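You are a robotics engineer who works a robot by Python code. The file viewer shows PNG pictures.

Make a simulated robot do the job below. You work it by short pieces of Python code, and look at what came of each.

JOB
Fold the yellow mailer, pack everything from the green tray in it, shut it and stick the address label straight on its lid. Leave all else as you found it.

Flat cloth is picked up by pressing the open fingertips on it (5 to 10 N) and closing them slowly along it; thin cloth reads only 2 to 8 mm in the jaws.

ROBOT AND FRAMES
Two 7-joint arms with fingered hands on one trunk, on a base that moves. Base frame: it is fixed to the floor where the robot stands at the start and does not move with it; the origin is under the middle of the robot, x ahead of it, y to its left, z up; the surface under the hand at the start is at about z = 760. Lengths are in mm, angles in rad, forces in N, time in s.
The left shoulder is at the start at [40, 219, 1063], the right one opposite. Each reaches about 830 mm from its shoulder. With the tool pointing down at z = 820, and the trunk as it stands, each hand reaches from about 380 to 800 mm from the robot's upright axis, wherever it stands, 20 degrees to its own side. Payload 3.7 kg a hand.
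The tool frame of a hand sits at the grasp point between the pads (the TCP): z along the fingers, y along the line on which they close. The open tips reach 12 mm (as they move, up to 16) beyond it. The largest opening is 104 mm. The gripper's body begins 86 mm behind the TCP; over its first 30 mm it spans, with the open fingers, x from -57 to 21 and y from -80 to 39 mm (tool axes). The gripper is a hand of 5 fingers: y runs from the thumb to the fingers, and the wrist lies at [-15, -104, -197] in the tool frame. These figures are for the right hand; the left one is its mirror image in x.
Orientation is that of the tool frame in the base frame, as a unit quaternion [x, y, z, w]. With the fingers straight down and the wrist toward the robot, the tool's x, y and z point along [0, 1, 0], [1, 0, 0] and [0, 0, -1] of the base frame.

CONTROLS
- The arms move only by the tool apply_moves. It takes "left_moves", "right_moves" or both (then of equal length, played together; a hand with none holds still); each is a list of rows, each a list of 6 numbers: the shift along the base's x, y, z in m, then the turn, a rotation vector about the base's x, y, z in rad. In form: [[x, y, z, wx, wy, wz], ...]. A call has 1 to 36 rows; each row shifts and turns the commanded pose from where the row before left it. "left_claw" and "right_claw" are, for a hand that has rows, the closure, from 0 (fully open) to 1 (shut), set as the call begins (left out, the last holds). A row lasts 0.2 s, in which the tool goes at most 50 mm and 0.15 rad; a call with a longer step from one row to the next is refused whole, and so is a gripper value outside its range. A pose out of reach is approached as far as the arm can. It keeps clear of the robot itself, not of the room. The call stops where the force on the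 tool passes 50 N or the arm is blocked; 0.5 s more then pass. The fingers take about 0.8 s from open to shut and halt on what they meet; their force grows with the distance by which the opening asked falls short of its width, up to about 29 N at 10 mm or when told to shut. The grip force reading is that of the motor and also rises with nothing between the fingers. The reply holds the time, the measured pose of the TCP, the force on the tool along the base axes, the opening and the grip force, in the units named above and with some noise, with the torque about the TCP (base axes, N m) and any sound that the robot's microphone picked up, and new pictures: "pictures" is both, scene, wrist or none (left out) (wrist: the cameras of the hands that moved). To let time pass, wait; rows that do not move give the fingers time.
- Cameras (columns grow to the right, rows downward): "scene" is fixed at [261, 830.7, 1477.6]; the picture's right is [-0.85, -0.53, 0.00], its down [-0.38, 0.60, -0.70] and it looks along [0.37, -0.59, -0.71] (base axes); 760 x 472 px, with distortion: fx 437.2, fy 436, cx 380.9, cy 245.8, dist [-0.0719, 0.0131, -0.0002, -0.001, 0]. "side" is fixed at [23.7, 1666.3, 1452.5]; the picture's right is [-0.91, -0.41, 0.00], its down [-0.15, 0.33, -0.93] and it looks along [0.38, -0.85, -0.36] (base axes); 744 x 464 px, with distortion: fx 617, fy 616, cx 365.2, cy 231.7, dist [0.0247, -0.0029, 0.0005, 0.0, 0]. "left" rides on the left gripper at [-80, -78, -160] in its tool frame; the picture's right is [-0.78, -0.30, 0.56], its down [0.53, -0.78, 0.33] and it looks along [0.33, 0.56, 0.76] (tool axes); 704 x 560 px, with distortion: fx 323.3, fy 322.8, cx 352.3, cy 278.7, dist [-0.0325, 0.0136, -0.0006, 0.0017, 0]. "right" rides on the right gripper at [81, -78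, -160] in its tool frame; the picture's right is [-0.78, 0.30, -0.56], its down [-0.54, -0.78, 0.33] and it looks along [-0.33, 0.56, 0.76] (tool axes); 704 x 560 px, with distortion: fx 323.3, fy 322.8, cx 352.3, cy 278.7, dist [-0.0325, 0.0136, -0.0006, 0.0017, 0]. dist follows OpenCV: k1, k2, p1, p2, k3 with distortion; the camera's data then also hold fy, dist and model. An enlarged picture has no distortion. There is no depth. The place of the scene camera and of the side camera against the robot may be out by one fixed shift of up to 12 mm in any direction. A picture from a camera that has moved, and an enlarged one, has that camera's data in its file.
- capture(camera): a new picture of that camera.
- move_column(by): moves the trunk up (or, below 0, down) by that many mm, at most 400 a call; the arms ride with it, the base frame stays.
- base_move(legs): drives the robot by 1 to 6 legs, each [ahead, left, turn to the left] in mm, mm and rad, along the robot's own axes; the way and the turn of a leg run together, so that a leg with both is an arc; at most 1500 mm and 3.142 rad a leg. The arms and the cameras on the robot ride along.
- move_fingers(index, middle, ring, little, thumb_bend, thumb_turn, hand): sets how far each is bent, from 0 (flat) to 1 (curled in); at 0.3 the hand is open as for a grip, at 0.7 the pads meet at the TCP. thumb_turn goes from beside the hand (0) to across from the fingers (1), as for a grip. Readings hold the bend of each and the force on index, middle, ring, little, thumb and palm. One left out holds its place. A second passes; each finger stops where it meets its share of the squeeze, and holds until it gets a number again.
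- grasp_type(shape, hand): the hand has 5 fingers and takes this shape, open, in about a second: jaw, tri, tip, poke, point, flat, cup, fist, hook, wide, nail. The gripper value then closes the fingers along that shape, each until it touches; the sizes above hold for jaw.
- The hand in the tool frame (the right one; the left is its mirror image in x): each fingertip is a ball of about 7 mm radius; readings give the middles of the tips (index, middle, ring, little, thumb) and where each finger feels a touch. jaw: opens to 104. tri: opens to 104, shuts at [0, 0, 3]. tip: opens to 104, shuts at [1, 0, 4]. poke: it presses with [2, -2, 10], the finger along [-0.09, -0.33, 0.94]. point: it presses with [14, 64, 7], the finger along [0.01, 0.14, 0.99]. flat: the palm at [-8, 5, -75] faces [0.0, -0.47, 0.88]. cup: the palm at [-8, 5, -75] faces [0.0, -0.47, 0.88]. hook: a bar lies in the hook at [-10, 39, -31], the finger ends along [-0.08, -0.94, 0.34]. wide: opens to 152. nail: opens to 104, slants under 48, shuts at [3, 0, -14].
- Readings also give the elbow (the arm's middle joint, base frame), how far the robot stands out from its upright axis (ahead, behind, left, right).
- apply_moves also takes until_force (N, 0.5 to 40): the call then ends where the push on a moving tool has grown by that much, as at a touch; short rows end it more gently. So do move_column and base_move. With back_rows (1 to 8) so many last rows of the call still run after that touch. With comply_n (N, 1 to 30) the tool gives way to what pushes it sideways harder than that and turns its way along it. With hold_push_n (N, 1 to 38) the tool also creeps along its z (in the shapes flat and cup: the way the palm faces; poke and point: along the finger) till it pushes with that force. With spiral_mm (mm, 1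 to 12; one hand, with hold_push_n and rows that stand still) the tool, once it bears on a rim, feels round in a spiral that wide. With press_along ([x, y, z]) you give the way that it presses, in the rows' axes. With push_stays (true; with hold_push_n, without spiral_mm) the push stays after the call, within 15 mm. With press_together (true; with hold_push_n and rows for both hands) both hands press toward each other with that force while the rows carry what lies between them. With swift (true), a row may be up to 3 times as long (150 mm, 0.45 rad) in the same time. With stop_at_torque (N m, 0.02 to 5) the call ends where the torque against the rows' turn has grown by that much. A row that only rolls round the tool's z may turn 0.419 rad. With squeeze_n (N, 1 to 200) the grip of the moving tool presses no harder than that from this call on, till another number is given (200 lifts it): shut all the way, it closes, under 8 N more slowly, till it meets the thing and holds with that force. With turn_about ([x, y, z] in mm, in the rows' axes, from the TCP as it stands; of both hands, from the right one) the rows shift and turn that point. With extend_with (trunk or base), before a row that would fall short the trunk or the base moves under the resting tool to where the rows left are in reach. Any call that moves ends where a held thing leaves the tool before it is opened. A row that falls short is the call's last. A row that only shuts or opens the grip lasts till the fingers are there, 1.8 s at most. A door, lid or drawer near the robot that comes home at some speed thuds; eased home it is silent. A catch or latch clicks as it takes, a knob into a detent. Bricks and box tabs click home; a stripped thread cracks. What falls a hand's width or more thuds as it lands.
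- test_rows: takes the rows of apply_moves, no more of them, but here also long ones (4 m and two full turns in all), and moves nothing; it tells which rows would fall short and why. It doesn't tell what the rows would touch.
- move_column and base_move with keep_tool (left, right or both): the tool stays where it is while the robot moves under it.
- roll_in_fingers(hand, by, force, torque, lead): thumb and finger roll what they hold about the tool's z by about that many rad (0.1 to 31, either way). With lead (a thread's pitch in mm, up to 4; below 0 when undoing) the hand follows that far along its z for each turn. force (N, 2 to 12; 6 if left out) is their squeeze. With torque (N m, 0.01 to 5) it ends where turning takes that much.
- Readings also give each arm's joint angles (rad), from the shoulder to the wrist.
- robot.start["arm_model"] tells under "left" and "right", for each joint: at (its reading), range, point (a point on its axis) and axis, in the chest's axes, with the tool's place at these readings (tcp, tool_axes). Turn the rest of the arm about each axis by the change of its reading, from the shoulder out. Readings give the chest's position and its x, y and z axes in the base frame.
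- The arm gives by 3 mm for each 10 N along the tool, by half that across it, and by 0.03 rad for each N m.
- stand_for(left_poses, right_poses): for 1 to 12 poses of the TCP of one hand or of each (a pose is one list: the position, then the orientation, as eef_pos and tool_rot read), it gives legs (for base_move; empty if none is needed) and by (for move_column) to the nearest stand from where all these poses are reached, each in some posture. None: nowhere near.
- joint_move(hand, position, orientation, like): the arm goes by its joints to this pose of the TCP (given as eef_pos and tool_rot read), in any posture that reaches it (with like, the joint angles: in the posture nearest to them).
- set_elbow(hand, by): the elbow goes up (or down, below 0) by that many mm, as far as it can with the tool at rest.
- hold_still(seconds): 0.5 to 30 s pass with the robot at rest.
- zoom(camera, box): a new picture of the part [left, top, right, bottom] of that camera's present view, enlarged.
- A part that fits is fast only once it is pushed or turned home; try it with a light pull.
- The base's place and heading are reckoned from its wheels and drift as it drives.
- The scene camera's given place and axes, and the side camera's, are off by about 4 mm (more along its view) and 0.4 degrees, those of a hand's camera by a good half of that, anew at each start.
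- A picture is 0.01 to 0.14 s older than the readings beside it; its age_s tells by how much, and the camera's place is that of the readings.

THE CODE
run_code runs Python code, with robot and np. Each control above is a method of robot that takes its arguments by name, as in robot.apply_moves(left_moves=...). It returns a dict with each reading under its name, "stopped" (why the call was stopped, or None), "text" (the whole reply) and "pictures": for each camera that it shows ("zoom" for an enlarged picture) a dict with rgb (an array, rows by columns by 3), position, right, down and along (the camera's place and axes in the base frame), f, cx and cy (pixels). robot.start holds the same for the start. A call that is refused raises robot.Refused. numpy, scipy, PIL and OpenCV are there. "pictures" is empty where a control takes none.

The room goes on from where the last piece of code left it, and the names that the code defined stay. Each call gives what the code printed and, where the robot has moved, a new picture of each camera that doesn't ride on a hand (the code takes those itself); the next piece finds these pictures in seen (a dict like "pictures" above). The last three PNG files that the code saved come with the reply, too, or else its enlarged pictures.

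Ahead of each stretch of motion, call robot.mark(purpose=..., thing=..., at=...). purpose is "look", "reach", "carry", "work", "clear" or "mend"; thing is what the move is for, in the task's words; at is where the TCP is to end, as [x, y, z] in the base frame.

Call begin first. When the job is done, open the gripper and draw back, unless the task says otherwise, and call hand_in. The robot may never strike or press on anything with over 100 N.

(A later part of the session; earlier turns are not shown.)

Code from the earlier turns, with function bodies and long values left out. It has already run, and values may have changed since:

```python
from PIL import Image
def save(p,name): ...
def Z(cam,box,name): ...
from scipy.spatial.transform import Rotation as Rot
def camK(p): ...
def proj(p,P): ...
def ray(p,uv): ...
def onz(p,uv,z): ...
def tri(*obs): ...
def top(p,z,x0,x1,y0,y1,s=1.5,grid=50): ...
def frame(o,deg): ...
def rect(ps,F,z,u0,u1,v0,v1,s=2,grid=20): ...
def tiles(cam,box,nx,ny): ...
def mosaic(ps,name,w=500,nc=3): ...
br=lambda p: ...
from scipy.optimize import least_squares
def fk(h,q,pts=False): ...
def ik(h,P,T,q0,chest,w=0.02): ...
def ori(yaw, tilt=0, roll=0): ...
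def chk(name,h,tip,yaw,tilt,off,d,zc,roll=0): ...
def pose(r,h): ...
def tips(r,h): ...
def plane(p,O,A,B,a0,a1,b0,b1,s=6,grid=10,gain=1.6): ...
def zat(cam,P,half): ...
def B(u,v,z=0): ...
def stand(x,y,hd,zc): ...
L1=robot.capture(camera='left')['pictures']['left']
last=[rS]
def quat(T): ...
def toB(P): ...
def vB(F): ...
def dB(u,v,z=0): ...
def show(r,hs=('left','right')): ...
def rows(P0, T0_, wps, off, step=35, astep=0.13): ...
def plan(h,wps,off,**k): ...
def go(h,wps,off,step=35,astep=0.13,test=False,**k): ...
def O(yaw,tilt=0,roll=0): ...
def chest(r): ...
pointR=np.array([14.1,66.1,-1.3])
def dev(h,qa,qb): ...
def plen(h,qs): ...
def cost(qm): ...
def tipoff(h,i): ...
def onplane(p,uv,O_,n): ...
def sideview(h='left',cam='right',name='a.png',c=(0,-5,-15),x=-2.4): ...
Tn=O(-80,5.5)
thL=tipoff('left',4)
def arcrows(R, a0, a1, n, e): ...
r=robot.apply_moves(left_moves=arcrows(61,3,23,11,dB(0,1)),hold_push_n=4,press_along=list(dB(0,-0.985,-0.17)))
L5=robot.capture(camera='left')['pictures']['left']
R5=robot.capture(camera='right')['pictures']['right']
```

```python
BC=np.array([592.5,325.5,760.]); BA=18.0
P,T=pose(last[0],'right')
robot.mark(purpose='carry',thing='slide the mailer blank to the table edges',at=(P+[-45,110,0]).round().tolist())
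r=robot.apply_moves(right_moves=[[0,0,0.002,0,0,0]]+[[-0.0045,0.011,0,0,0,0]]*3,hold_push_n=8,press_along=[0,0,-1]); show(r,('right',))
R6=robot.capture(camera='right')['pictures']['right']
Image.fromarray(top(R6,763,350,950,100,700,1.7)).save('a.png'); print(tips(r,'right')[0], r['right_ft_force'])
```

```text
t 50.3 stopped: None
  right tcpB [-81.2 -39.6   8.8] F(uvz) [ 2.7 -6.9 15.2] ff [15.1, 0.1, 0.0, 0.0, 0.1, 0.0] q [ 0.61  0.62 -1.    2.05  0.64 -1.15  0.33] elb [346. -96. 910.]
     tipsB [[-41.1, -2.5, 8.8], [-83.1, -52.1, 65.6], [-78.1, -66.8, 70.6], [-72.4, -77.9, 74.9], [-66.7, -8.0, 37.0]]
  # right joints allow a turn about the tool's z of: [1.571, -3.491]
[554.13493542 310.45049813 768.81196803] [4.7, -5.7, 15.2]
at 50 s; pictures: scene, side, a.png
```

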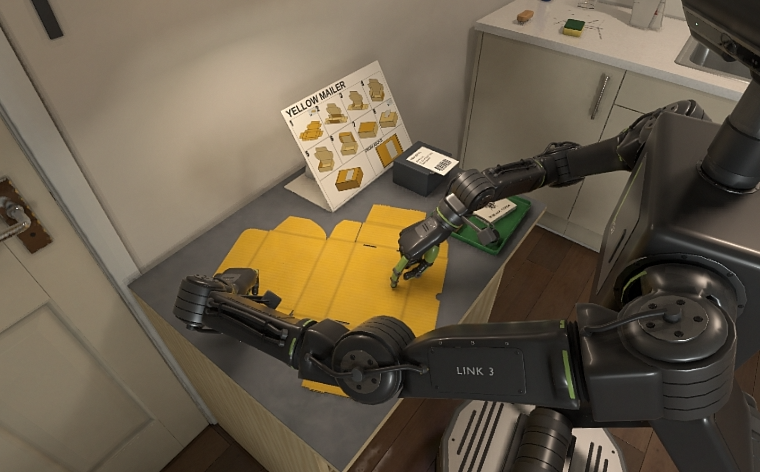

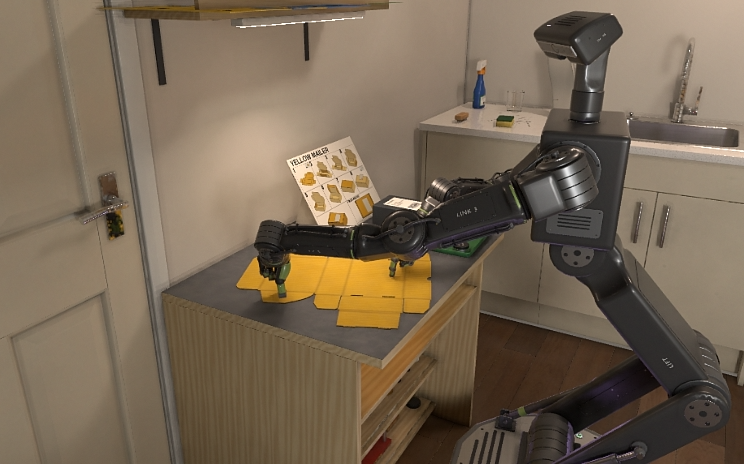

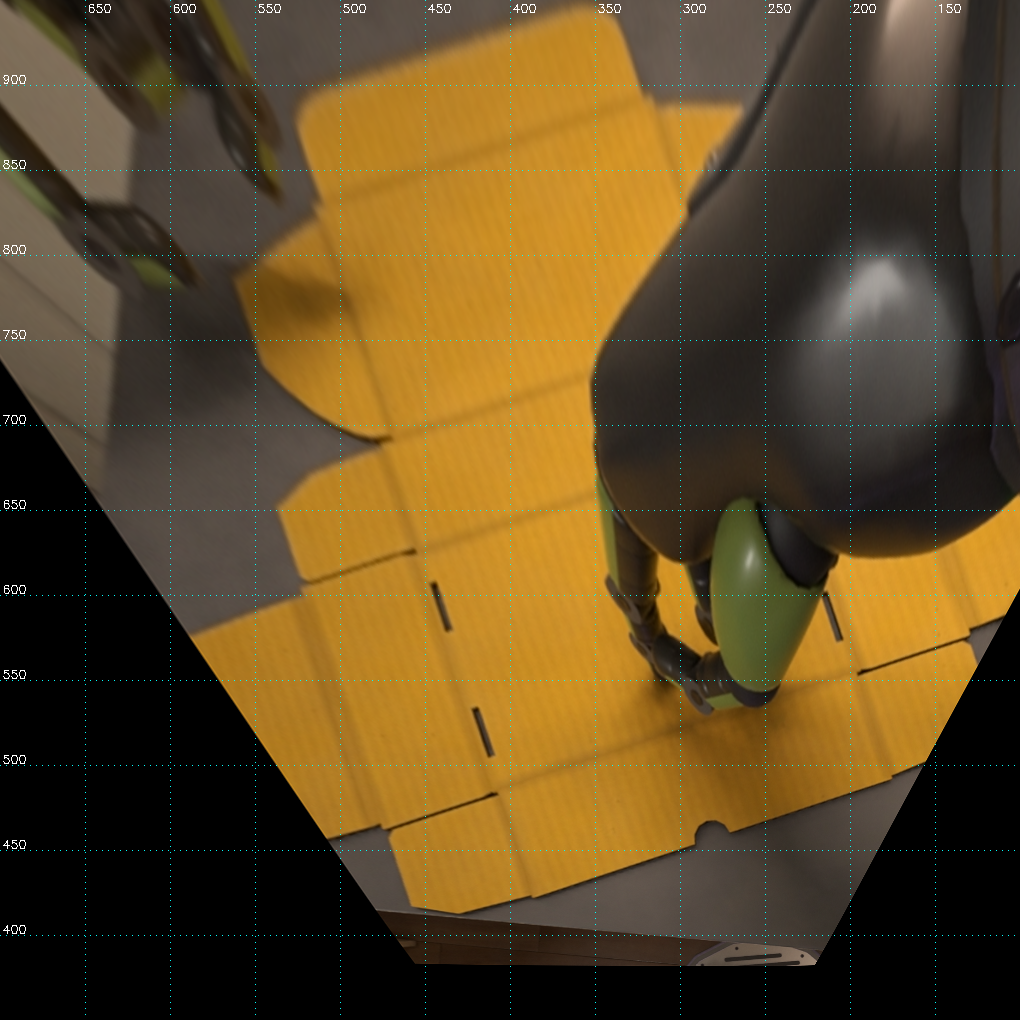

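```python
Th=ori(50); t=toB(tips(last[0],'right')[0])
robot.mark(purpose='mend',thing='push the mailer blank to the table edges',at=(B(85,-194,7)-Th@pointR).round().tolist())
r=go('right',[(B(t[0],t[1]-3,30),Th),(B(75,-180,32),Th),(B(85,-195,17),Th)],pointR,step=40)
pointR=tipoff('right',0); print(pointR)
R6=robot.capture(camera='right')['pictures']['right']
im=rect([zat('right',B(80,-185,5),70)],frame(BC,BA),763,20,150,-250,-120,5,10); Image.fromarray(im).save('a.png'); save(R6,'b.png')
```

```text
t 52.4 stopped: None
  right tcpB [  34.2 -240.9    8.1] F(uvz) [ 0.7 -0.2  1.8] ff [1.8, 0.0, 0.1, 0.0, 0.0, 0.1] q [ 0.84  0.69 -0.85  1.36  1.23 -1.06 -0.41] elb [ 385. -114.  961.]
     tipsB [[79.6, -194.6, 6.1], [36.2, -251.3, 65.4], [41.6, -265.8, 70.4], [47.5, -276.8, 74.7], [50.6, -208.3, 34.1]]
  # right joints allow a turn about the tool's z of: [2.967, -1.047]
[14.4 63.2 -0.2]
at 52 s; pictures: scene, side, a.png, b.png
```

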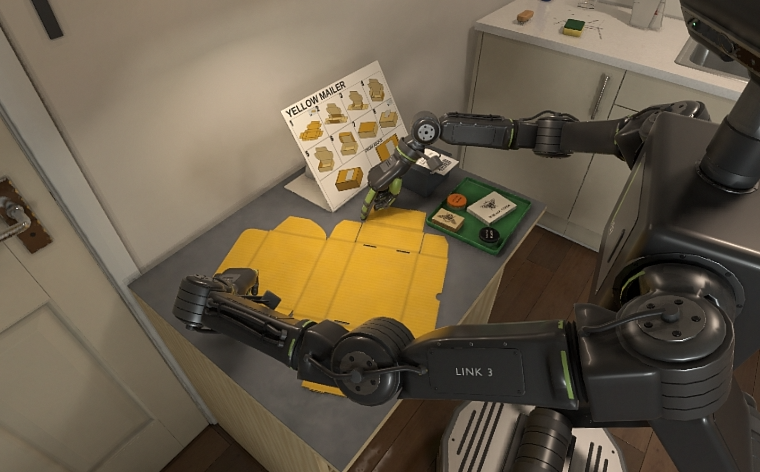

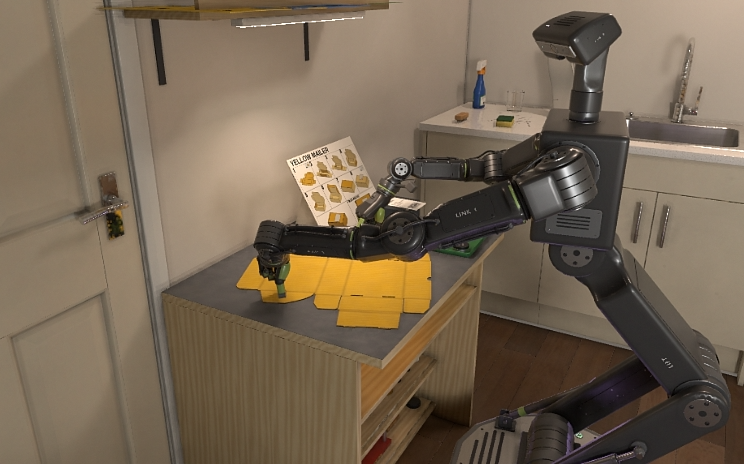

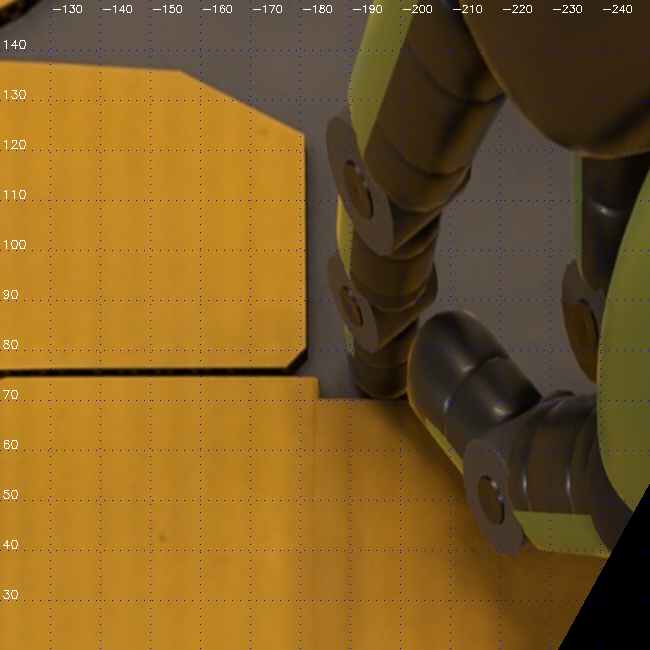

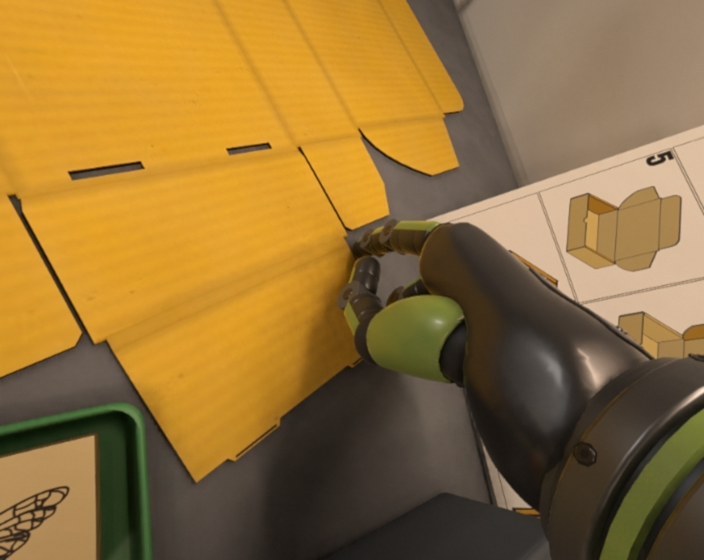

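```python
def cmdpose(r,h):
    P,T=pose(r,h); F=np.array(r[h+'_ft_force']); tq=np.array(r[h+'_torque'])
    if np.linalg.norm(F)<1.5: return P,T
    C=T@np.diag([0.2,0.2,0.4])@T.T
    return P-C@F, Rot.from_rotvec(-0.03*tq).as_matrix()@T
def plan(h,wps,off,**k):
    P,T=cmdpose(last[0],h); return rows(P,T,wps,off,**k)
P,T=pose(last[0],'right'); d=np.array([-45,110,0.])+dB(0,8)
robot.mark(purpose='carry',thing='push the mailer blank to the table edges',at=(P+d).round().tolist())
w=np.array([0.5,0.8,1,1.2,1.3,1.3,1.3,1.2,1,0.6]); w/=w.sum()
r=robot.apply_moves(right_moves=[list(d*x/1000)+[0,0,0] for x in w],hold_push_n=2.5,press_along=[0,0,-1]); show(r,('right',))
R6=robot.capture(camera='right')['pictures']['right']; L6=robot.capture(camera='left')['pictures']['left']
Image.fromarray(top(R6,763,300,900,150,750,1.7)).save('a.png'); Image.fromarray(top(L6,763,300,900,150,750,1.7)).save('b.png')
```

```text
t 54.9 stopped: None
  right tcpB [  24.2 -115.2    6.6] F(uvz) [ 0.5 -1.4  2.2] ff [3.2, 0.0, 0.1, 0.0, 0.0, 0.0] q [ 0.81  0.54 -0.94  1.57  0.95 -1.1  -0.03] elb [397. -70. 937.]
     tipsB [[70.0, -69.6, 4.7], [26.1, -125.7, 63.9], [31.4, -140.2, 68.9], [37.3, -151.1, 73.2], [40.7, -82.7, 32.6]]
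  # right joints allow a turn about the tool's z of: [2.094, -1.571]
at 55 s; pictures: scene, side, a.png, b.png
```

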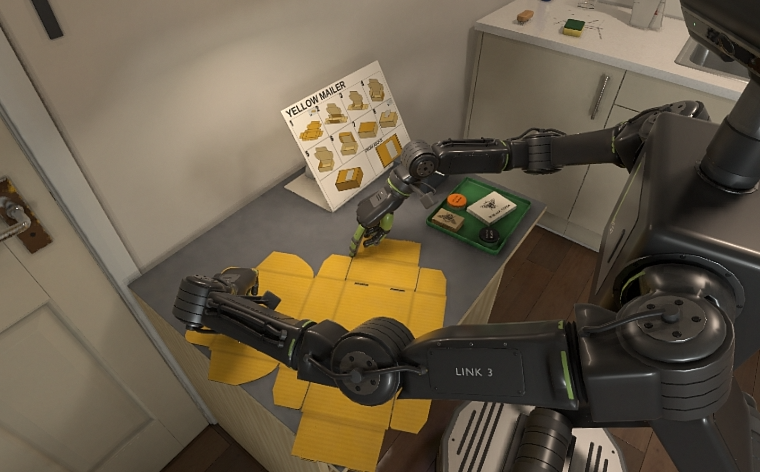

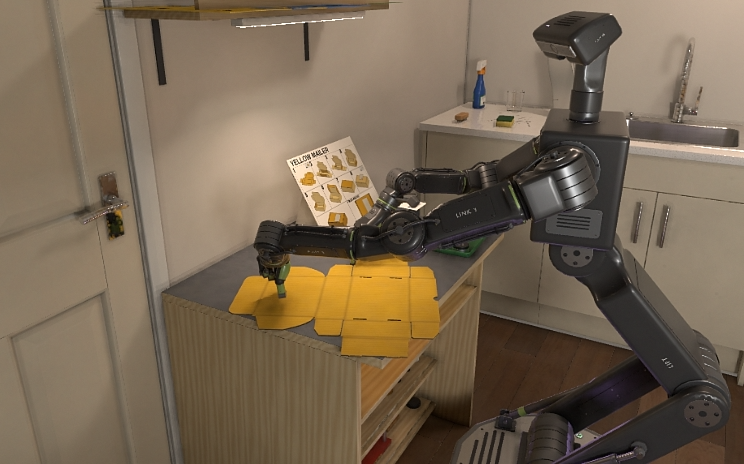

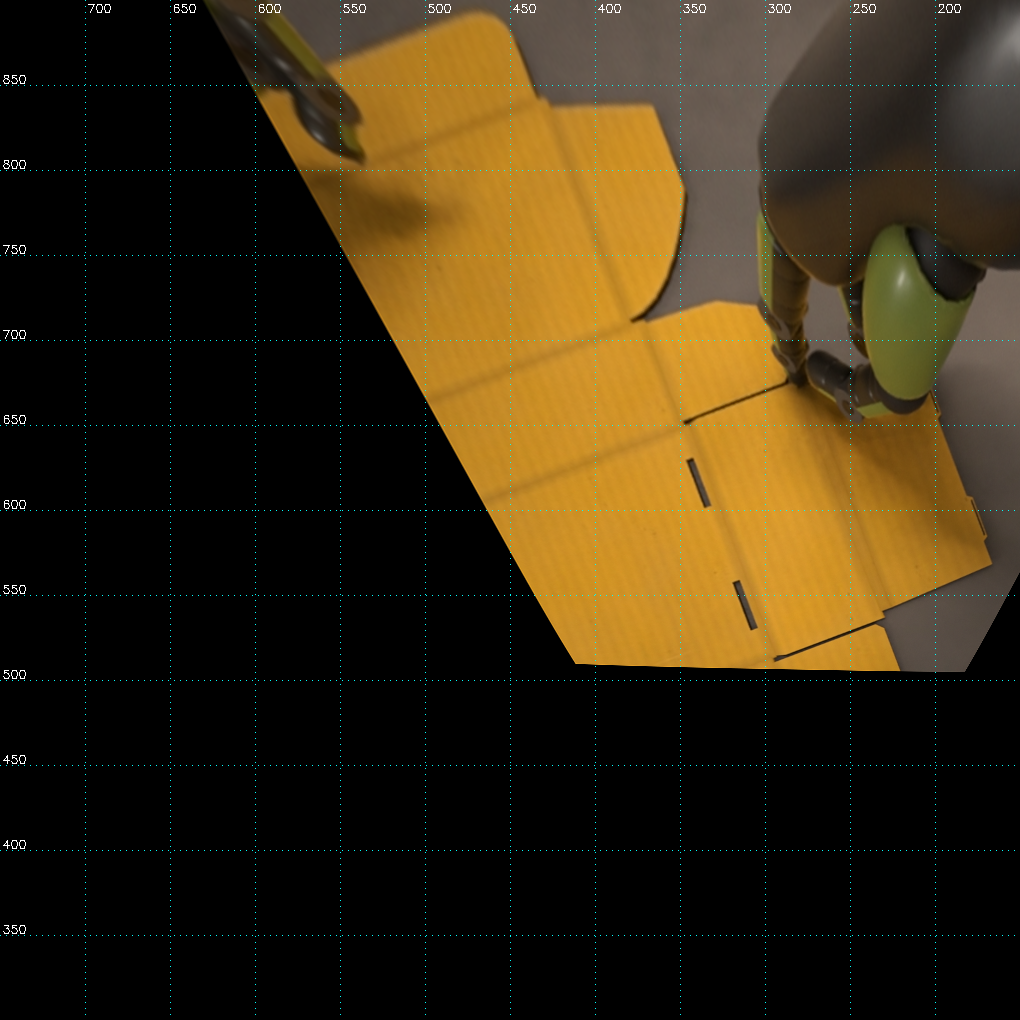

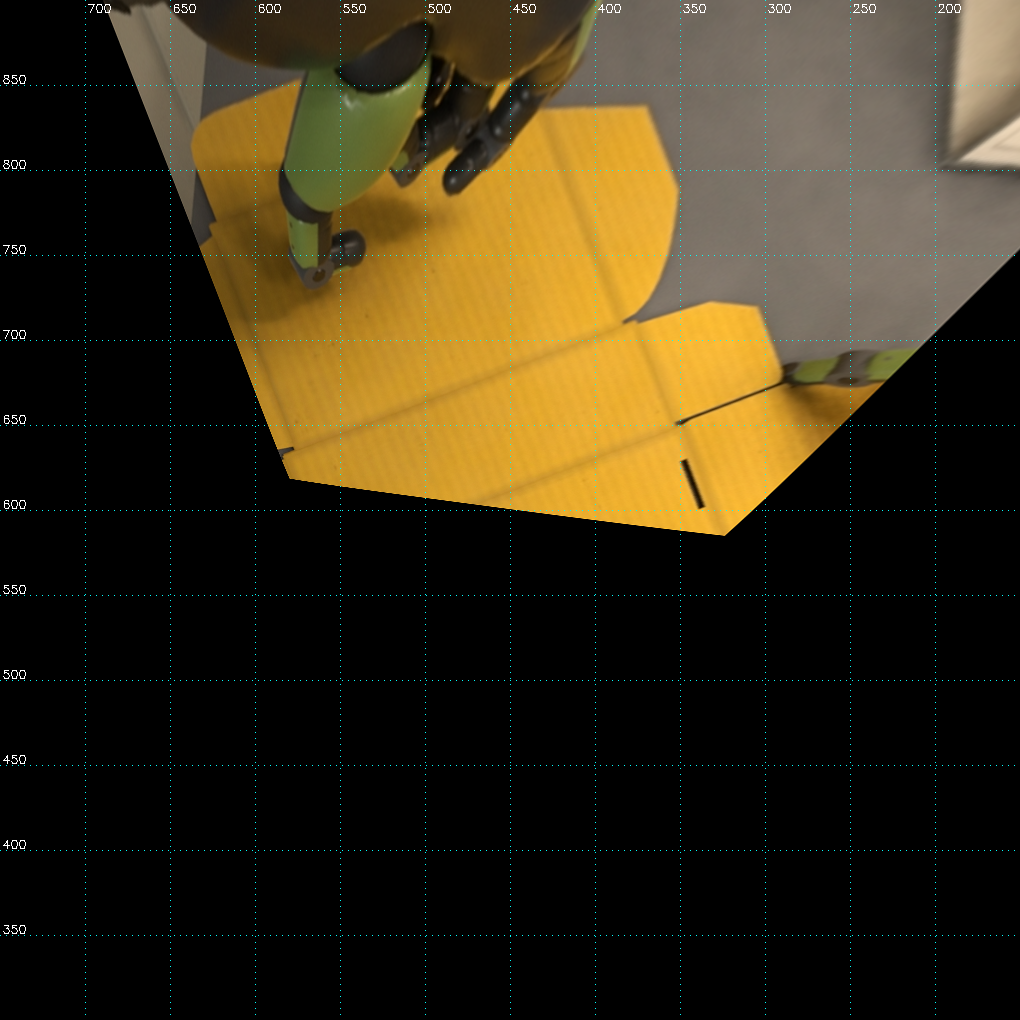

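```python
BC=np.array([541.3,428.3,760.]); BA=21.0
midL=np.array([9.7,105.7,-20.4]); thL=np.array([-0.3,-31.3,-15.6]); idxL=np.array([0.2,56.3,3.3])
keys=[('wing0','left',(247,150,-10),O(-86,15),midL),('wing1','left',(215,85,25),O(-86,22),midL),('lid90','left',(82,85,110),O(-90,25),midL),('lid120','left',(20,85,100),O(-90,20),midL),
('front0','left',(-128,90,-10),O(-35,14),thL),('front1','left',(-55,90,53),O(-35,10),thL),('earF','left',(-82,165,35),O(-45,0),thL),('earB','left',(85,165,35),O(-70,-10),idxL),('side0','left',(50,243,-10),O(-90,14),thL),('side1','left',(0,125,120),O(-90,0),thL),('side2','left',(0,45,60),O(-90,0),idxL),('side3','left',(0,95,20),O(-90,0),idxL),
('hold30','right',(-35,-25,7),O(30),pointR),('hold90','right',(-25,-25,7),O(90),pointR)]
def stand(x,y,hd,zc):
    ch=(np.array([x,y,zc]),Rot.from_euler('z',hd,degrees=True).as_matrix()); q={h:np.array(last[0][h+'_joint angles']) for h in ('left','right')}
    print('stand',x,y,hd,zc)
    for n,h,t,T,off in keys:
        P=B(*t)-T@off
        qq,ep,er=ik(h,P,T,q[h],ch); q[h]=qq; J=fk(h,qq,True)[2]
        print(f'  {n:8s}',qq.round(2),round(ep),round(er,2),'elb',(J[3]@ch[1].T+ch[0]).round(0),'wr(chest)',J[5].round(0))
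stand(95,440,5,1090)
stand(85,470,0,1090)
LP=[list(B(*t)-T@off)+quat(T) for n,h,t,T,off in keys if h=='left']; RP=[list(B(*t)-T@off)+quat(T) for n,h,t,T,off in keys if h=='right']
print(robot.stand_for(left_poses=[[float(x) for x in p] for p in LP],right_poses=[[float(x) for x in p] for p in RP])['text'])
```

```text
stand 95 440 5 1090
  wing0    [ 0.89  0.43 -0.39  0.6   1.49 -1.33 -1.55] 0 0.0 elb [340. 806. 921.] wr(chest) [ 559.  397. -224.]
  wing1    [ 0.73  0.4  -0.36  0.93  1.53 -1.26 -1.36] 0 0.0 elb [314. 796. 884.] wr(chest) [ 542.  338. -220.]
  lid90    [ 0.41  0.58 -0.27  1.71  1.55 -1.26 -0.94] 0 0.0 elb [223. 841. 852.] wr(chest) [ 431.  310. -149.]
  lid120   [ 0.27  0.65 -0.27  1.98  1.44 -1.25 -0.76] 0 0.0 elb [186. 855. 849.] wr(chest) [ 373.  286. -136.]
  front0   [-0.38 -0.18 -0.6   2.29 -0.4  -1.14  0.01] 0 0.0 elb [ 21. 585. 797.] wr(chest) [ 192.   53. -181.]
  front1   [-0.02 -0.31 -0.43  2.25 -0.28 -1.52 -0.12] 0 0.0 elb [137. 559. 791.] wr(chest) [ 273.   69. -111.]
  earF     [-0.04 -0.18 -0.27  2.38 -0.01 -1.77 -0.3 ] 0 0.0 elb [128. 601. 779.] wr(chest) [ 263.  134. -113.]
  earB     [ 0.49  0.23 -0.11  1.9   0.68 -1.96 -0.51] 0 0.0 elb [272. 745. 828.] wr(chest) [419. 240. -70.]
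  side0    [ 0.26  0.19  0.13  1.75  1.05 -1.73 -1.1 ] 0 0.0 elb [209. 731. 796.] wr(chest) [ 408.  312. -181.]
  side1    [ 0.6   0.06 -0.3   1.96  0.84 -1.96 -0.48] 0 0.0 elb [307. 692. 840.] wr(chest) [404. 144. -28.]
  side2    [ 0.5   0.1  -0.31  1.95  0.81 -1.87 -0.55] 0 0.0 elb [279. 701. 822.] wr(chest) [401. 151. -69.]
  side3    [ 0.35  0.2  -0.22  1.99  0.87 -1.81 -0.68] 0 0.0 elb [235. 732. 806.] wr(chest) [ 387.  199. -109.]
  hold30   [ 0.55  0.93 -0.86  2.21  0.88 -1.11  0.25] 0 0.0 elb [291.  -9. 925.] wr(chest) [ 322. -225. -126.]
  hold90   [ 0.82  0.57 -0.78  1.47  1.53 -1.57 -1.21] 0 0.0 elb [377.  85. 915.] wr(chest) [ 501. -234. -126.]
stand 85 470 0 1090
  wing0    [ 0.76  0.51 -0.36  0.8   1.51 -1.29 -1.42] 0 0.0 elb [330. 838. 901.] wr(chest) [ 533.  415. -224.]
  wing1    [ 0.65  0.46 -0.33  1.05  1.52 -1.2  -1.27] 0 0.0 elb [312. 823. 874.] wr(chest) [ 521.  354. -220.]
  lid90    [ 0.34  0.62 -0.25  1.78  1.52 -1.19 -0.87] 0 0.0 elb [230. 869. 852.] wr(chest) [ 412.  317. -149.]
  lid120   [ 0.22  0.67 -0.25  2.04  1.39 -1.18 -0.67] 0 0.0 elb [197. 882. 850.] wr(chest) [ 357.  288. -136.]
  front0   [-0.32 -0.16 -0.65  2.25 -0.51 -1.17  0.17] 0 0.0 elb [ 40. 626. 791.] wr(chest) [ 197.   39. -181.]
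  front1   [ 0.02 -0.27 -0.47  2.23 -0.34 -1.52  0.01] 0 0.0 elb [147. 594. 788.] wr(chest) [ 276.   62. -111.]
  earF     [-0.03 -0.15 -0.32  2.38 -0.06 -1.75 -0.18] 0 0.0 elb [133. 636. 777.] wr(chest) [ 260.  127. -113.]
  earB     [ 0.46  0.24 -0.09  1.95  0.66 -1.96 -0.44] 0 0.0 elb [279. 763. 824.] wr(chest) [407. 246. -70.]
  side0    [ 0.21  0.19  0.16  1.82  1.03 -1.69 -1.05] 0 0.0 elb [207. 751. 791.] wr(chest) [ 389.  316. -181.]
  side1    [ 0.58  0.05 -0.28  1.98  0.78 -1.96 -0.44] 0 0.0 elb [314. 700. 837.] wr(chest) [399. 149. -28.]
  side2    [ 0.48  0.09 -0.28  1.97  0.76 -1.86 -0.51] 0 0.0 elb [286. 712. 819.] wr(chest) [396. 156. -69.]
  side3    [ 0.33  0.19 -0.19  2.02  0.81 -1.81 -0.63] 0 0.0 elb [242. 745. 802.] wr(chest) [ 378.  202. -109.]
  hold30   [ 0.62  0.89 -0.88  2.11  0.99 -1.09  0.09] 0 0.0 elb [257.  13. 926.] wr(chest) [ 350. -226. -126.]
  hold90   [ 0.91  0.49 -0.83  1.32  1.54 -1.61 -1.32] 0 0.0 elb [358. 113. 925.] wr(chest) [ 529. -220. -126.]
legs: [[75.0, 225.0, 0.0]]
by: 0.0
at 55 s; pictures: scene, side
```

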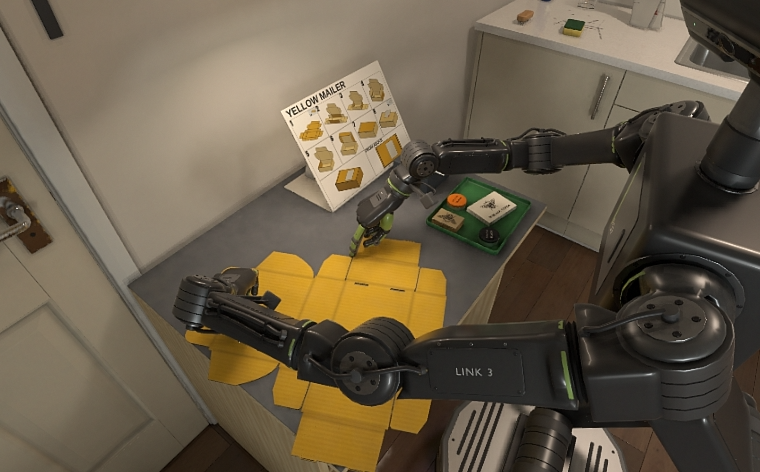

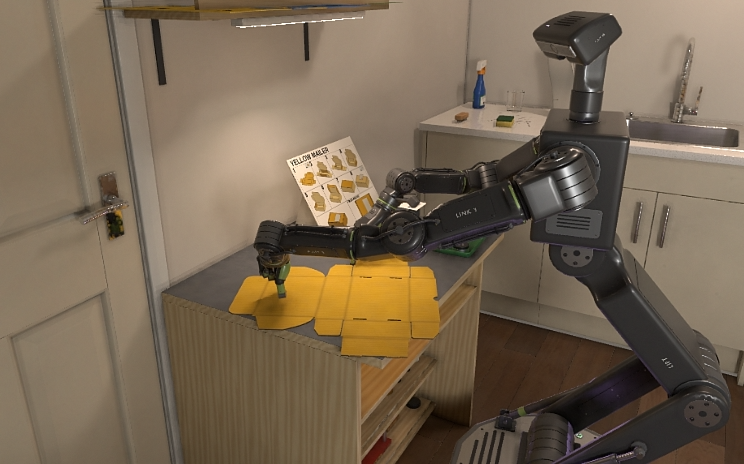

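```python
def both(wl,ol,wr,orr,step=35,astep=0.13,test=False,**k):
    Rl=plan('left',wl,ol,step=step,astep=astep); Rr=plan('right',wr,orr,step=step,astep=astep)
    n=max(len(Rl),len(Rr)); Rl+=[[0]*6]*(n-len(Rl)); Rr+=[[0]*6]*(n-len(Rr))
    if test: print(n,robot.test_rows(left_moves=Rl,right_moves=Rr)['text']); return
    r=robot.apply_moves(left_moves=Rl,right_moves=Rr,**k); show(r); return r
D=np.array([-10,182,0.]); Th=O(30); Tw=O(-86,15)
tR=tips(last[0],'right')[0]
robot.mark(purpose='reach',thing='mailer floor and lid wing',at=(B(-35,-25,45)-Th@pointR).round().tolist())
wl=[(B(247,205,50)-D,Tw,6)]; wr=[(tR+[2,-4,25],pose(last[0],'right')[1]),(B(-35,-25,45)-D,Th,5)]
both(wl,midL,wr,pointR,test=True)
r=both(wl,midL,wr,pointR)
r=robot.base_move(legs=[[6.4,182.2,0]]); show(r); print(r['robot x, y, heading'])
L7=robot.capture(camera='left')['pictures']['left']; R7=robot.capture(camera='right')['pictures']['right']
Image.fromarray(top(R7,763,300,900,150,750,1.7)).save('a.png'); Image.fromarray(top(L7,763,300,900,150,750,1.7)).save('b.png')
```

```text
6 every row is in reach
left fingertips at the last pose, as now bent (base frame): [[667.0, 585.0, 786.0], [659.0, 627.0, 809.0], [671.0, 638.0, 816.0], [680.0, 645.0, 823.0], [642.0, 639.0, 771.0]]
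right fingertips at the last pose, as now bent (base frame): [[527.0, 211.0, 806.0], [502.0, 141.0, 863.0], [513.0, 130.0, 868.0], [521.0, 122.0, 873.0], [504.0, 188.0, 833.0]]
t 57.2 stopped: None
  left tcpB [171.7 125.9   4.7] F(uvz) [-0.6  0.3  0.1] ff [0.1, 0.0, 0.0, 0.0, 0.0, 0.0] q [ 0.76  0.57 -0.34  0.88  1.54 -1.4  -1.42] elb [321. 678. 942.]
     tipsB [[172.4, 100.2, 26.0], [179.5, 142.3, 49.3], [196.5, 148.3, 56.1], [206.2, 152.1, 62.8], [168.6, 159.3, 11.4]]
  right tcpB [-138.6 -243.    46.5] F(uvz) [-0.5  0.4  0.5] ff [0.1, 0.0, 0.0, 0.0, 0.0, 0.0] q [ 0.52  1.   -0.82  2.26  0.92 -1.09  0.24] elb [ 297. -193.  969.]
     tipsB [[-91.0, -200.5, 46.5], [-138.7, -254.7, 103.5], [-134.2, -269.5, 108.4], [-128.9, -280.9, 112.7], [-121.4, -211.8, 73.6]]
  # left joints allow a turn about the tool's z of: [0.349, -3.665]
  # right joints allow a turn about the tool's z of: [1.222, -3.665]
t 59.2 stopped: None
  left tcpB [228.5 303.8   3.7] F(uvz) [-0.9  0.  -0.3] ff [0.1, 0.0, 0.0, 0.1, 0.0, 0.0] q [ 0.76  0.57 -0.34  0.88  1.54 -1.4  -1.42] elb [307. 865. 943.]
     tipsB [[229.2, 278.1, 25.1], [236.2, 320.3, 48.3], [253.2, 326.4, 55.1], [262.8, 330.2, 61.8], [225.3, 337.1, 10.4]]
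  right tcpB [-80.5 -63.8  47. ] F(uvz) [-0.2  0.6  0.2] ff [0.0, 0.1, 0.0, 0.0, 0.0, 0.0] q [ 0.52  1.   -0.82  2.27  0.92 -1.09  0.24] elb [287.  -7. 967.]
     tipsB [[-33.1, -21.2, 47.0], [-80.6, -75.5, 104.0], [-76.0, -90.3, 108.9], [-70.7, -101.6, 113.2], [-63.4, -32.5, 74.1]]
[100.9, 462.9, 0.088]
at 59 s; pictures: scene, side, a.png, b.png
```

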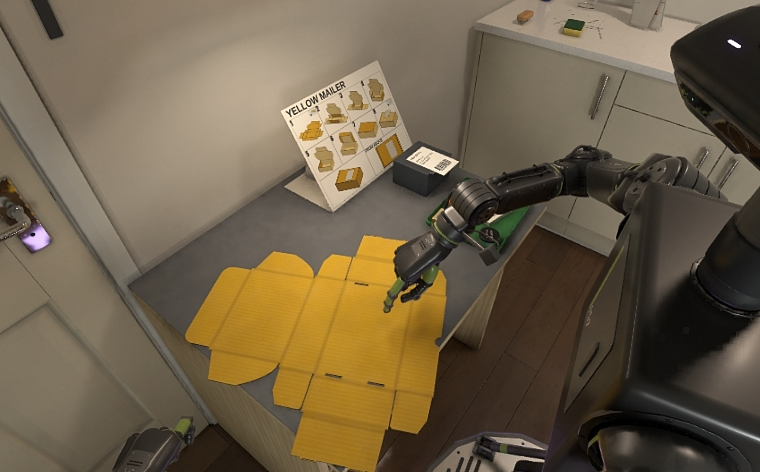

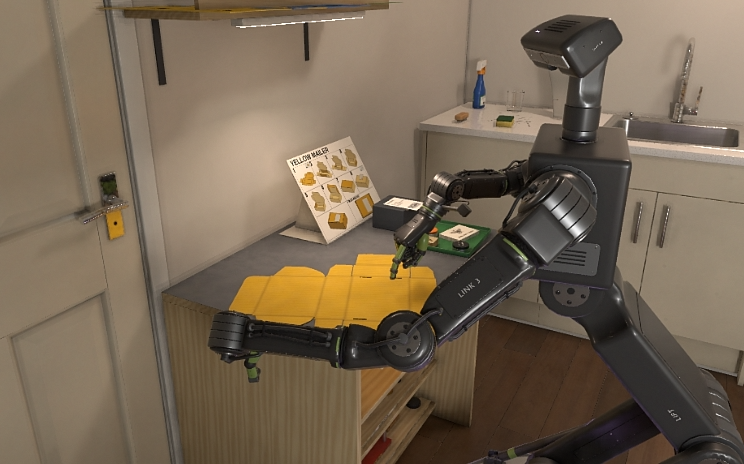

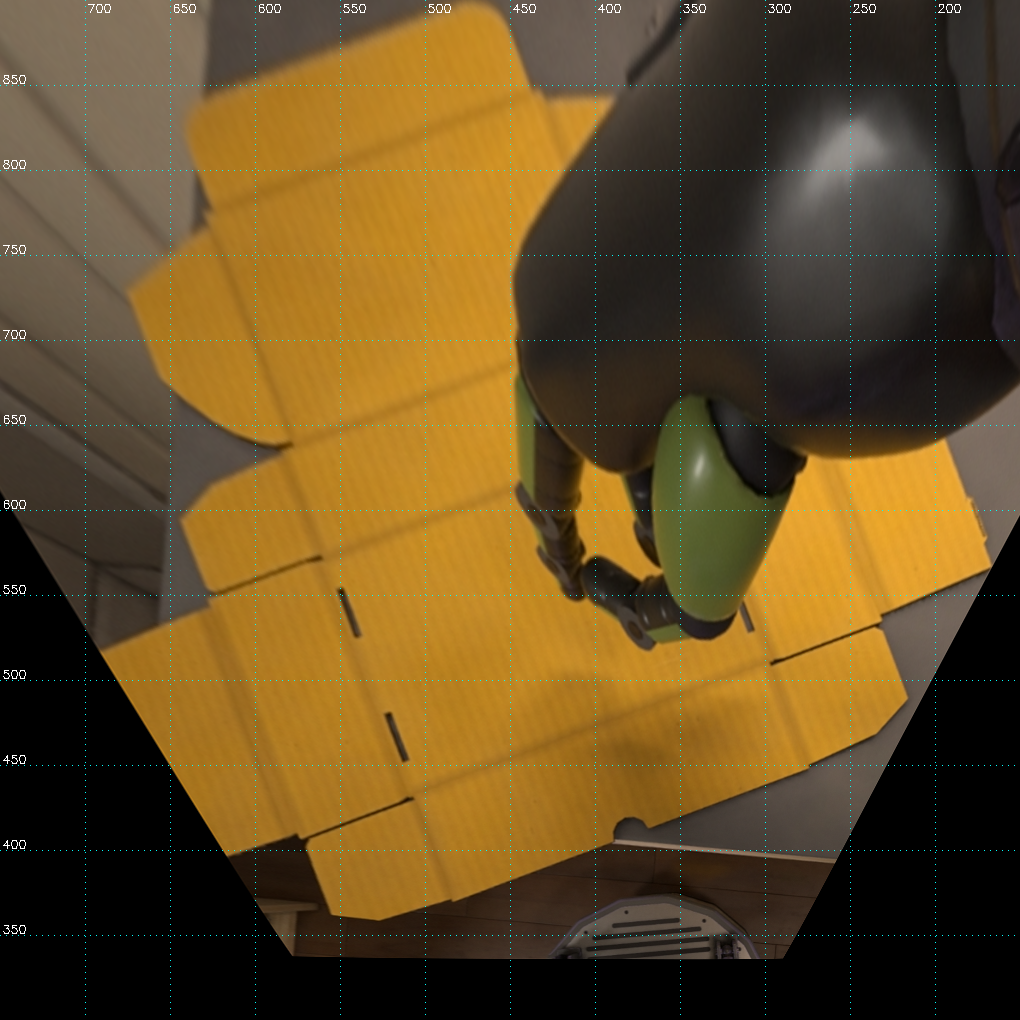

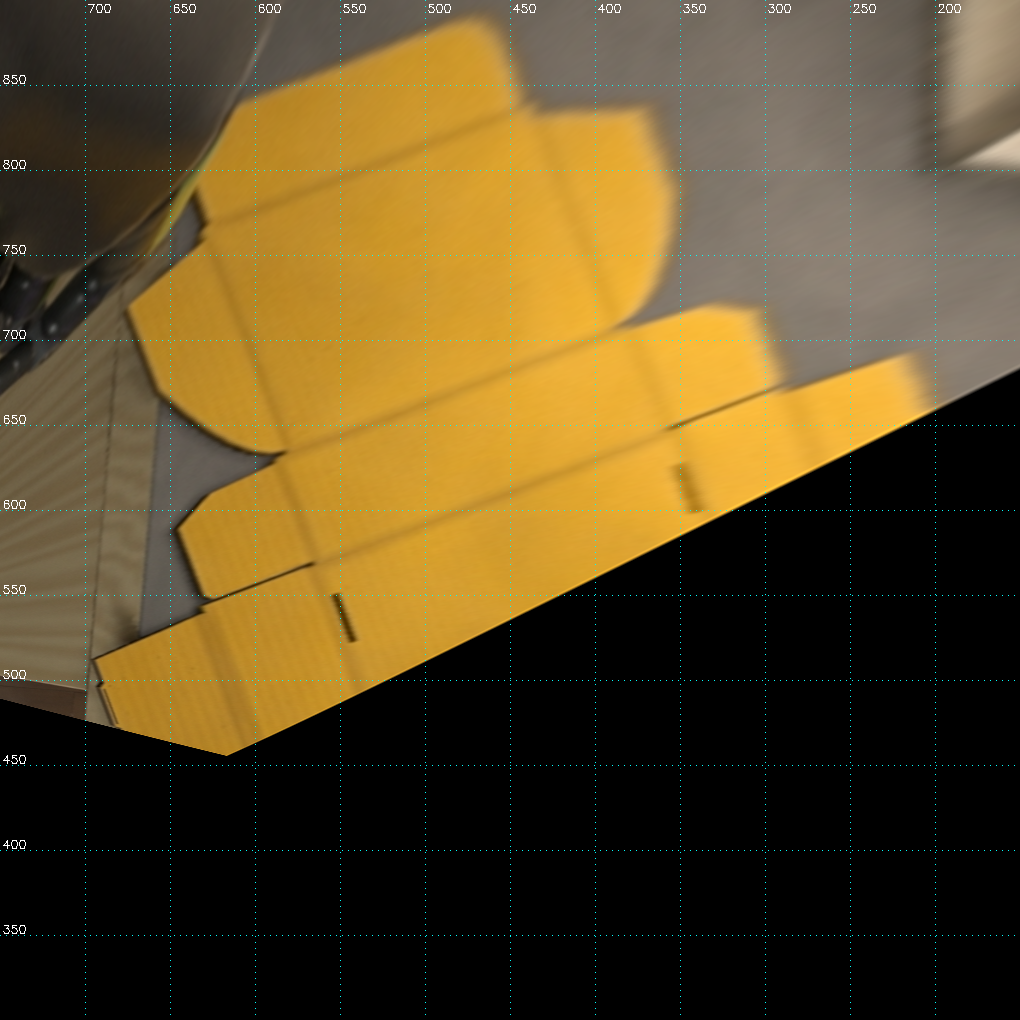

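```python
BC=np.array([541,429.3,760.]); BA=21.0
robot.mark(purpose='work',thing='hold the mailer floor down',at=(B(-30,-25,8)-Th@pointR).round().tolist())
r=go('right',[(B(-30,-25,15),Th,2)],pointR)
r=robot.apply_moves(right_moves=[[0,0,-0.002,0,0,0]]*2+[[0]*6]*5,hold_push_n=12,press_along=[0,0,-1],push_stays=True); show(r,('right',))
robot.mark(purpose='reach',thing='lid wing of the mailer',at=(B(247,150,-10)-Tw@midL).round().tolist())
r=robot.grasp_type(shape='flat',hand='left'); show(r,('left',))
cS=Z('scene',[175,225,455,472],'a.png'); cD=Z('side',[220,230,450,390],'b.png')
```

```text
t 60.2 stopped: None
  right tcpB [-78.4 -68.8  15.3] F(uvz) [ 0.5 -0.2 -0.5] ff [0.1, 0.0, 0.0, 0.0, 0.0, 0.0] q [ 0.46  0.98 -0.84  2.2   0.85 -1.01  0.2 ] elb [281.  -4. 957.]
     tipsB [[-31.1, -26.1, 15.4], [-79.0, -80.1, 72.4], [-74.5, -94.9, 77.4], [-69.2, -106.2, 81.8], [-61.6, -37.3, 42.3]]
  # right joints allow a turn about the tool's z of: [1.396, -3.665]
t 61.8 stopped: None
  right tcpB [-75.4 -69.6   6. ] F(uvz) [-1.6 -2.9 10.3] ff [10.5, 0.0, 0.1, 0.1, 0.0, 0.0] q [ 0.43  0.99 -0.84  2.18  0.83 -0.95  0.19] elb [274.  -3. 958.]
     tipsB [[-27.6, -26.2, 8.2], [-77.5, -81.9, 62.9], [-73.0, -96.8, 67.8], [-67.9, -108.2, 72.0], [-59.3, -38.6, 34.0]]
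  # right joints allow a turn about the tool's z of: [1.92, -3.665]
t 62.7 stopped: None
  left tcpB [229.1 303.3   4.2] F(uvz) [ 0.1 -0.1 -0.6] ff [0.0, 0.0, 0.0, 0.0, 0.0, 0.0] q [ 0.76  0.57 -0.34  0.87  1.54 -1.41 -1.42] elb [312. 859. 942.]
     tipsB [[225.0, 219.1, 46.6], [245.5, 211.6, 42.6], [266.8, 224.8, 41.7], [287.8, 250.2, 48.9], [184.2, 262.0, 62.1]]
at 63 s; pictures: scene, side, a.png, b.png
```

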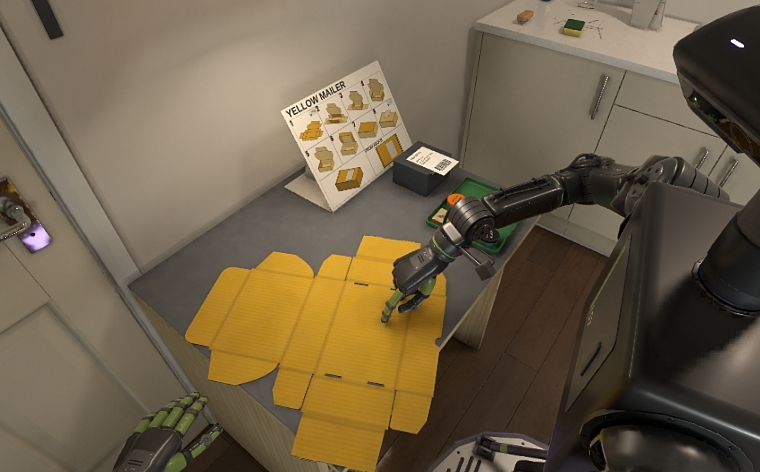

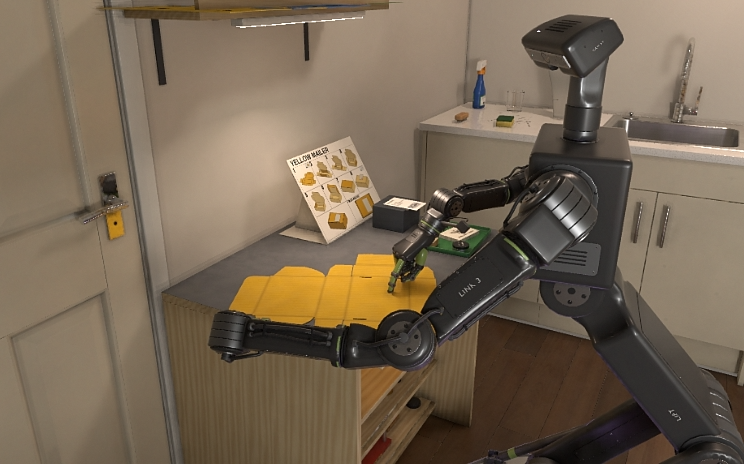

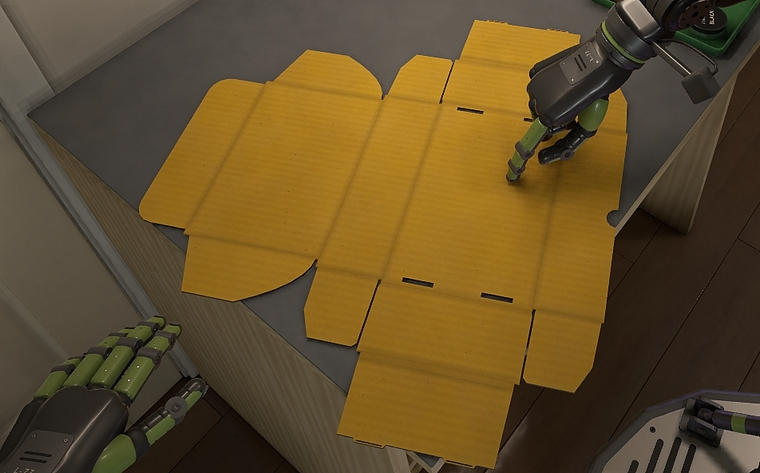

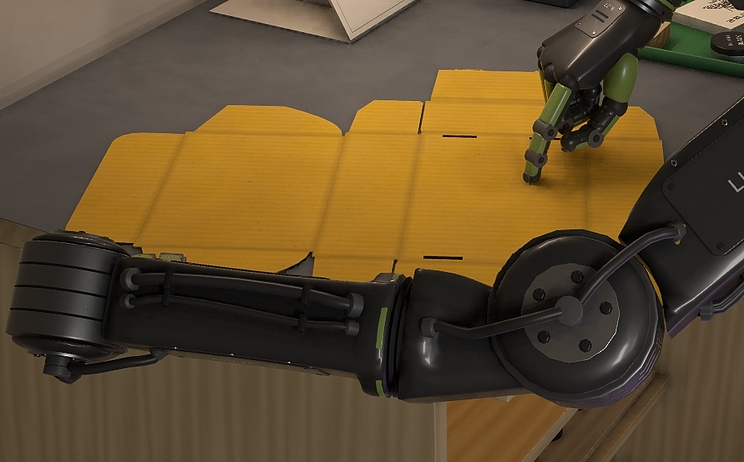

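```python
CORR={'scene':np.zeros(6),'side':np.zeros(6)}
def fix(p,c):
    q=dict(p); R=Rot.from_rotvec(c[3:]).as_matrix(); q['position']=np.array(p['position'])+c[:3]
    for k in ('right','down','along'): q[k]=R@np.array(p[k])
    return q
def calib(obs,rot=0.007):
    def f(c): return np.r_[np.concatenate([proj(fix(p,c),P)-uv for p,P,uv in obs])/1.5,c[:3]/15,c[3:]/rot]
    s=least_squares(f,np.zeros(6),x_scale=[1,1,1,.001,.001,.001]); print(s.x.round(4),'res px',np.abs(f(s.x)[:-6]*1.5).round(1)); return s.x
oS=[((38.7,108),(418,282)),((-38.7,108),(497,297)),((38.7,-108),(470,110)),((258,162),(181,291)),((204,162),(233,300)),((258,-162),(308,50)),((68,254),(337,433)),((-68,254),(495,468)),((68,-254),(475,20))]
oD=[((38.7,108),(443,258)),((38.7,-108),(460,136)),((258,-162),(227,105)),((68,-254),(439,70)),((204,-162),(283,107)),((125,-180),(378,100))]
CORR['scene']=calib([(cS,B(*a,3),b) for a,b in oS]); CORR['side']=calib([(cD,B(*a,3),b) for a,b in oD])
print(proj(fix(cS,CORR['scene']),tips(r,'left')).round(0),proj(fix(cS,CORR['scene']),tips(r,'right')[0]).round(0),proj(fix(cD,CORR['side']),tips(r,'right')[0]).round(0))
def ZC(cam,P,half):
    p=zat(cam,np.array(P)-(CORR[cam][:3] if cam in CORR else 0),half); return fix(p,CORR[cam]) if cam in CORR else p
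Image.fromarray(rect([fix(cS,CORR['scene'])],frame(BC,BA),760,100,360,60,280,4,10)).save('a.png')
```

```text
[ 2.85330e+00 -1.44952e+01  1.53680e+00 -1.50000e-03 -1.40000e-03
  7.30000e-03] res px [0.4 0.2 0.3 0.  0.5 0.8 0.3 0.6 0.5 1.1 1.2 0.4 0.1 0.5 0.1 0.2 0.4 0. ]
[-1.04130e+00 -2.00096e+01  4.26100e-01  1.50000e-03  8.00000e-04
  3.40000e-03] res px [0.8 0.7 0.7 0.6 0.6 0.1 0.6 0.3 2.5 0.6 5.3 0.5]
[[170. 334.]
 [154. 323.]
 [124. 333.]
 [ 82. 353.]
 [185. 386.]] [513. 176.] [533. 175.]
at 63 s; pictures: a.png
```

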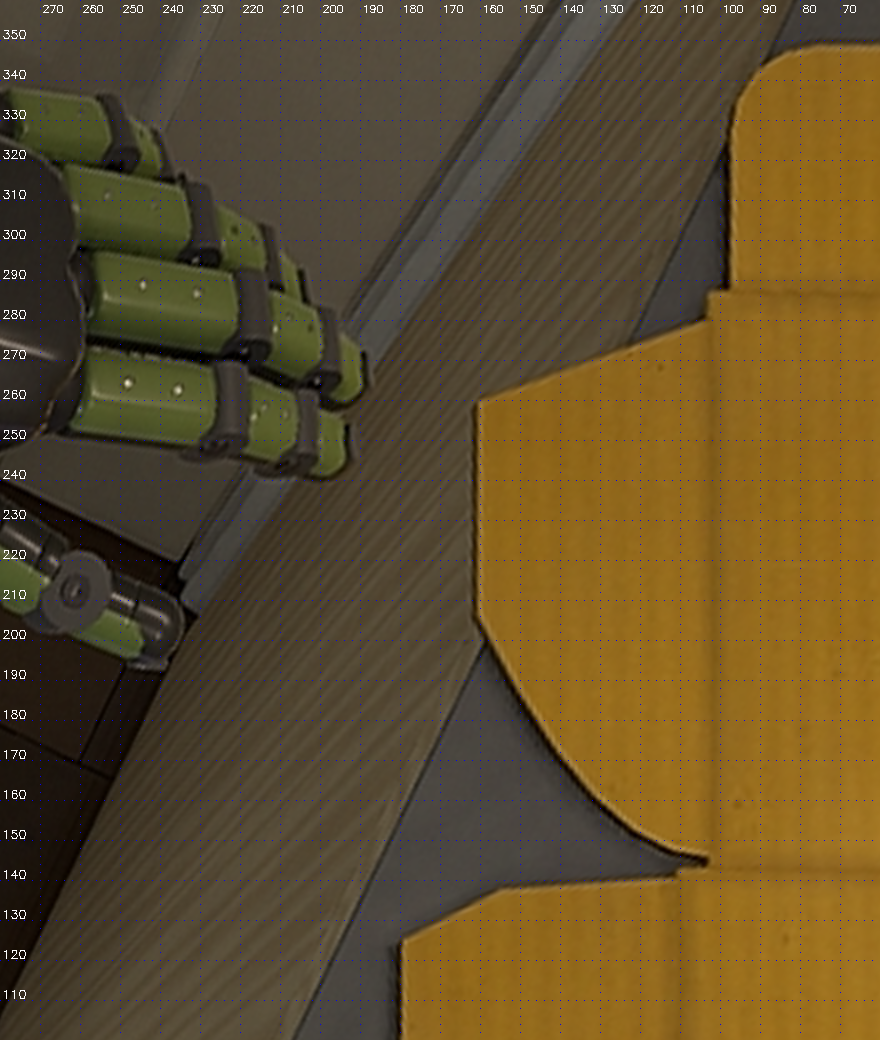

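```python
r=robot.move_fingers(hand='left',thumb_bend=1.0,thumb_turn=0.8); show(r,('left',)); print(r['left_fingertips'],r['left_bend'])
Tw=O(-86,15)
def preview(h,wps,off):
    F=np.array(last[0][h+'_fingertips'])
    for w in wps: print('  pv',toB(w[0]-w[1]@off+F@w[1].T).round(0).tolist())
wps=[(B(249,188,-17),Tw),(B(249,152,-17),Tw,2)]
preview('left',wps,midL); go('left',wps,midL,test=True)
```

```text
t 64.8 stopped: None
  left tcpB [228.6 302.9   3.4] F(uvz) [-0.4  0.1  0.3] ff [0.0, 0.1, 0.0, 0.1, 0.1, 0.0] q [ 0.77  0.57 -0.34  0.87  1.54 -1.4  -1.43] elb [311. 864. 939.]
     tipsB [[223.0, 216.0, 52.2], [246.7, 209.1, 47.4], [267.7, 216.3, 51.3], [288.1, 244.2, 58.1], [192.8, 272.4, 60.3]]
[[-11.8, 96.0, -24.7], [11.4, 103.0, -17.9], [32.8, 98.5, -23.1], [55.1, 74.8, -36.6], [-37.9, 41.7, -47.7]] [0.0, 0.01, 0.0, 0.0, 0.99, 0.05]
  pv [[227.0, 197.0, -15.0], [251.0, 190.0, -20.0], [272.0, 197.0, -16.0], [292.0, 225.0, -9.0], [197.0, 253.0, -7.0]]
  pv [[227.0, 161.0, -15.0], [251.0, 154.0, -20.0], [272.0, 161.0, -16.0], [292.0, 189.0, -9.0], [197.0, 217.0, -7.0]]
5 every row is in reach
left fingertips at the last pose, as now bent (base frame): [[696.0, 661.0, 745.0], [720.0, 663.0, 741.0], [737.0, 679.0, 744.0], [746.0, 711.0, 751.0], [647.0, 704.0, 753.0]]
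at 65 s; pictures: scene, side
```

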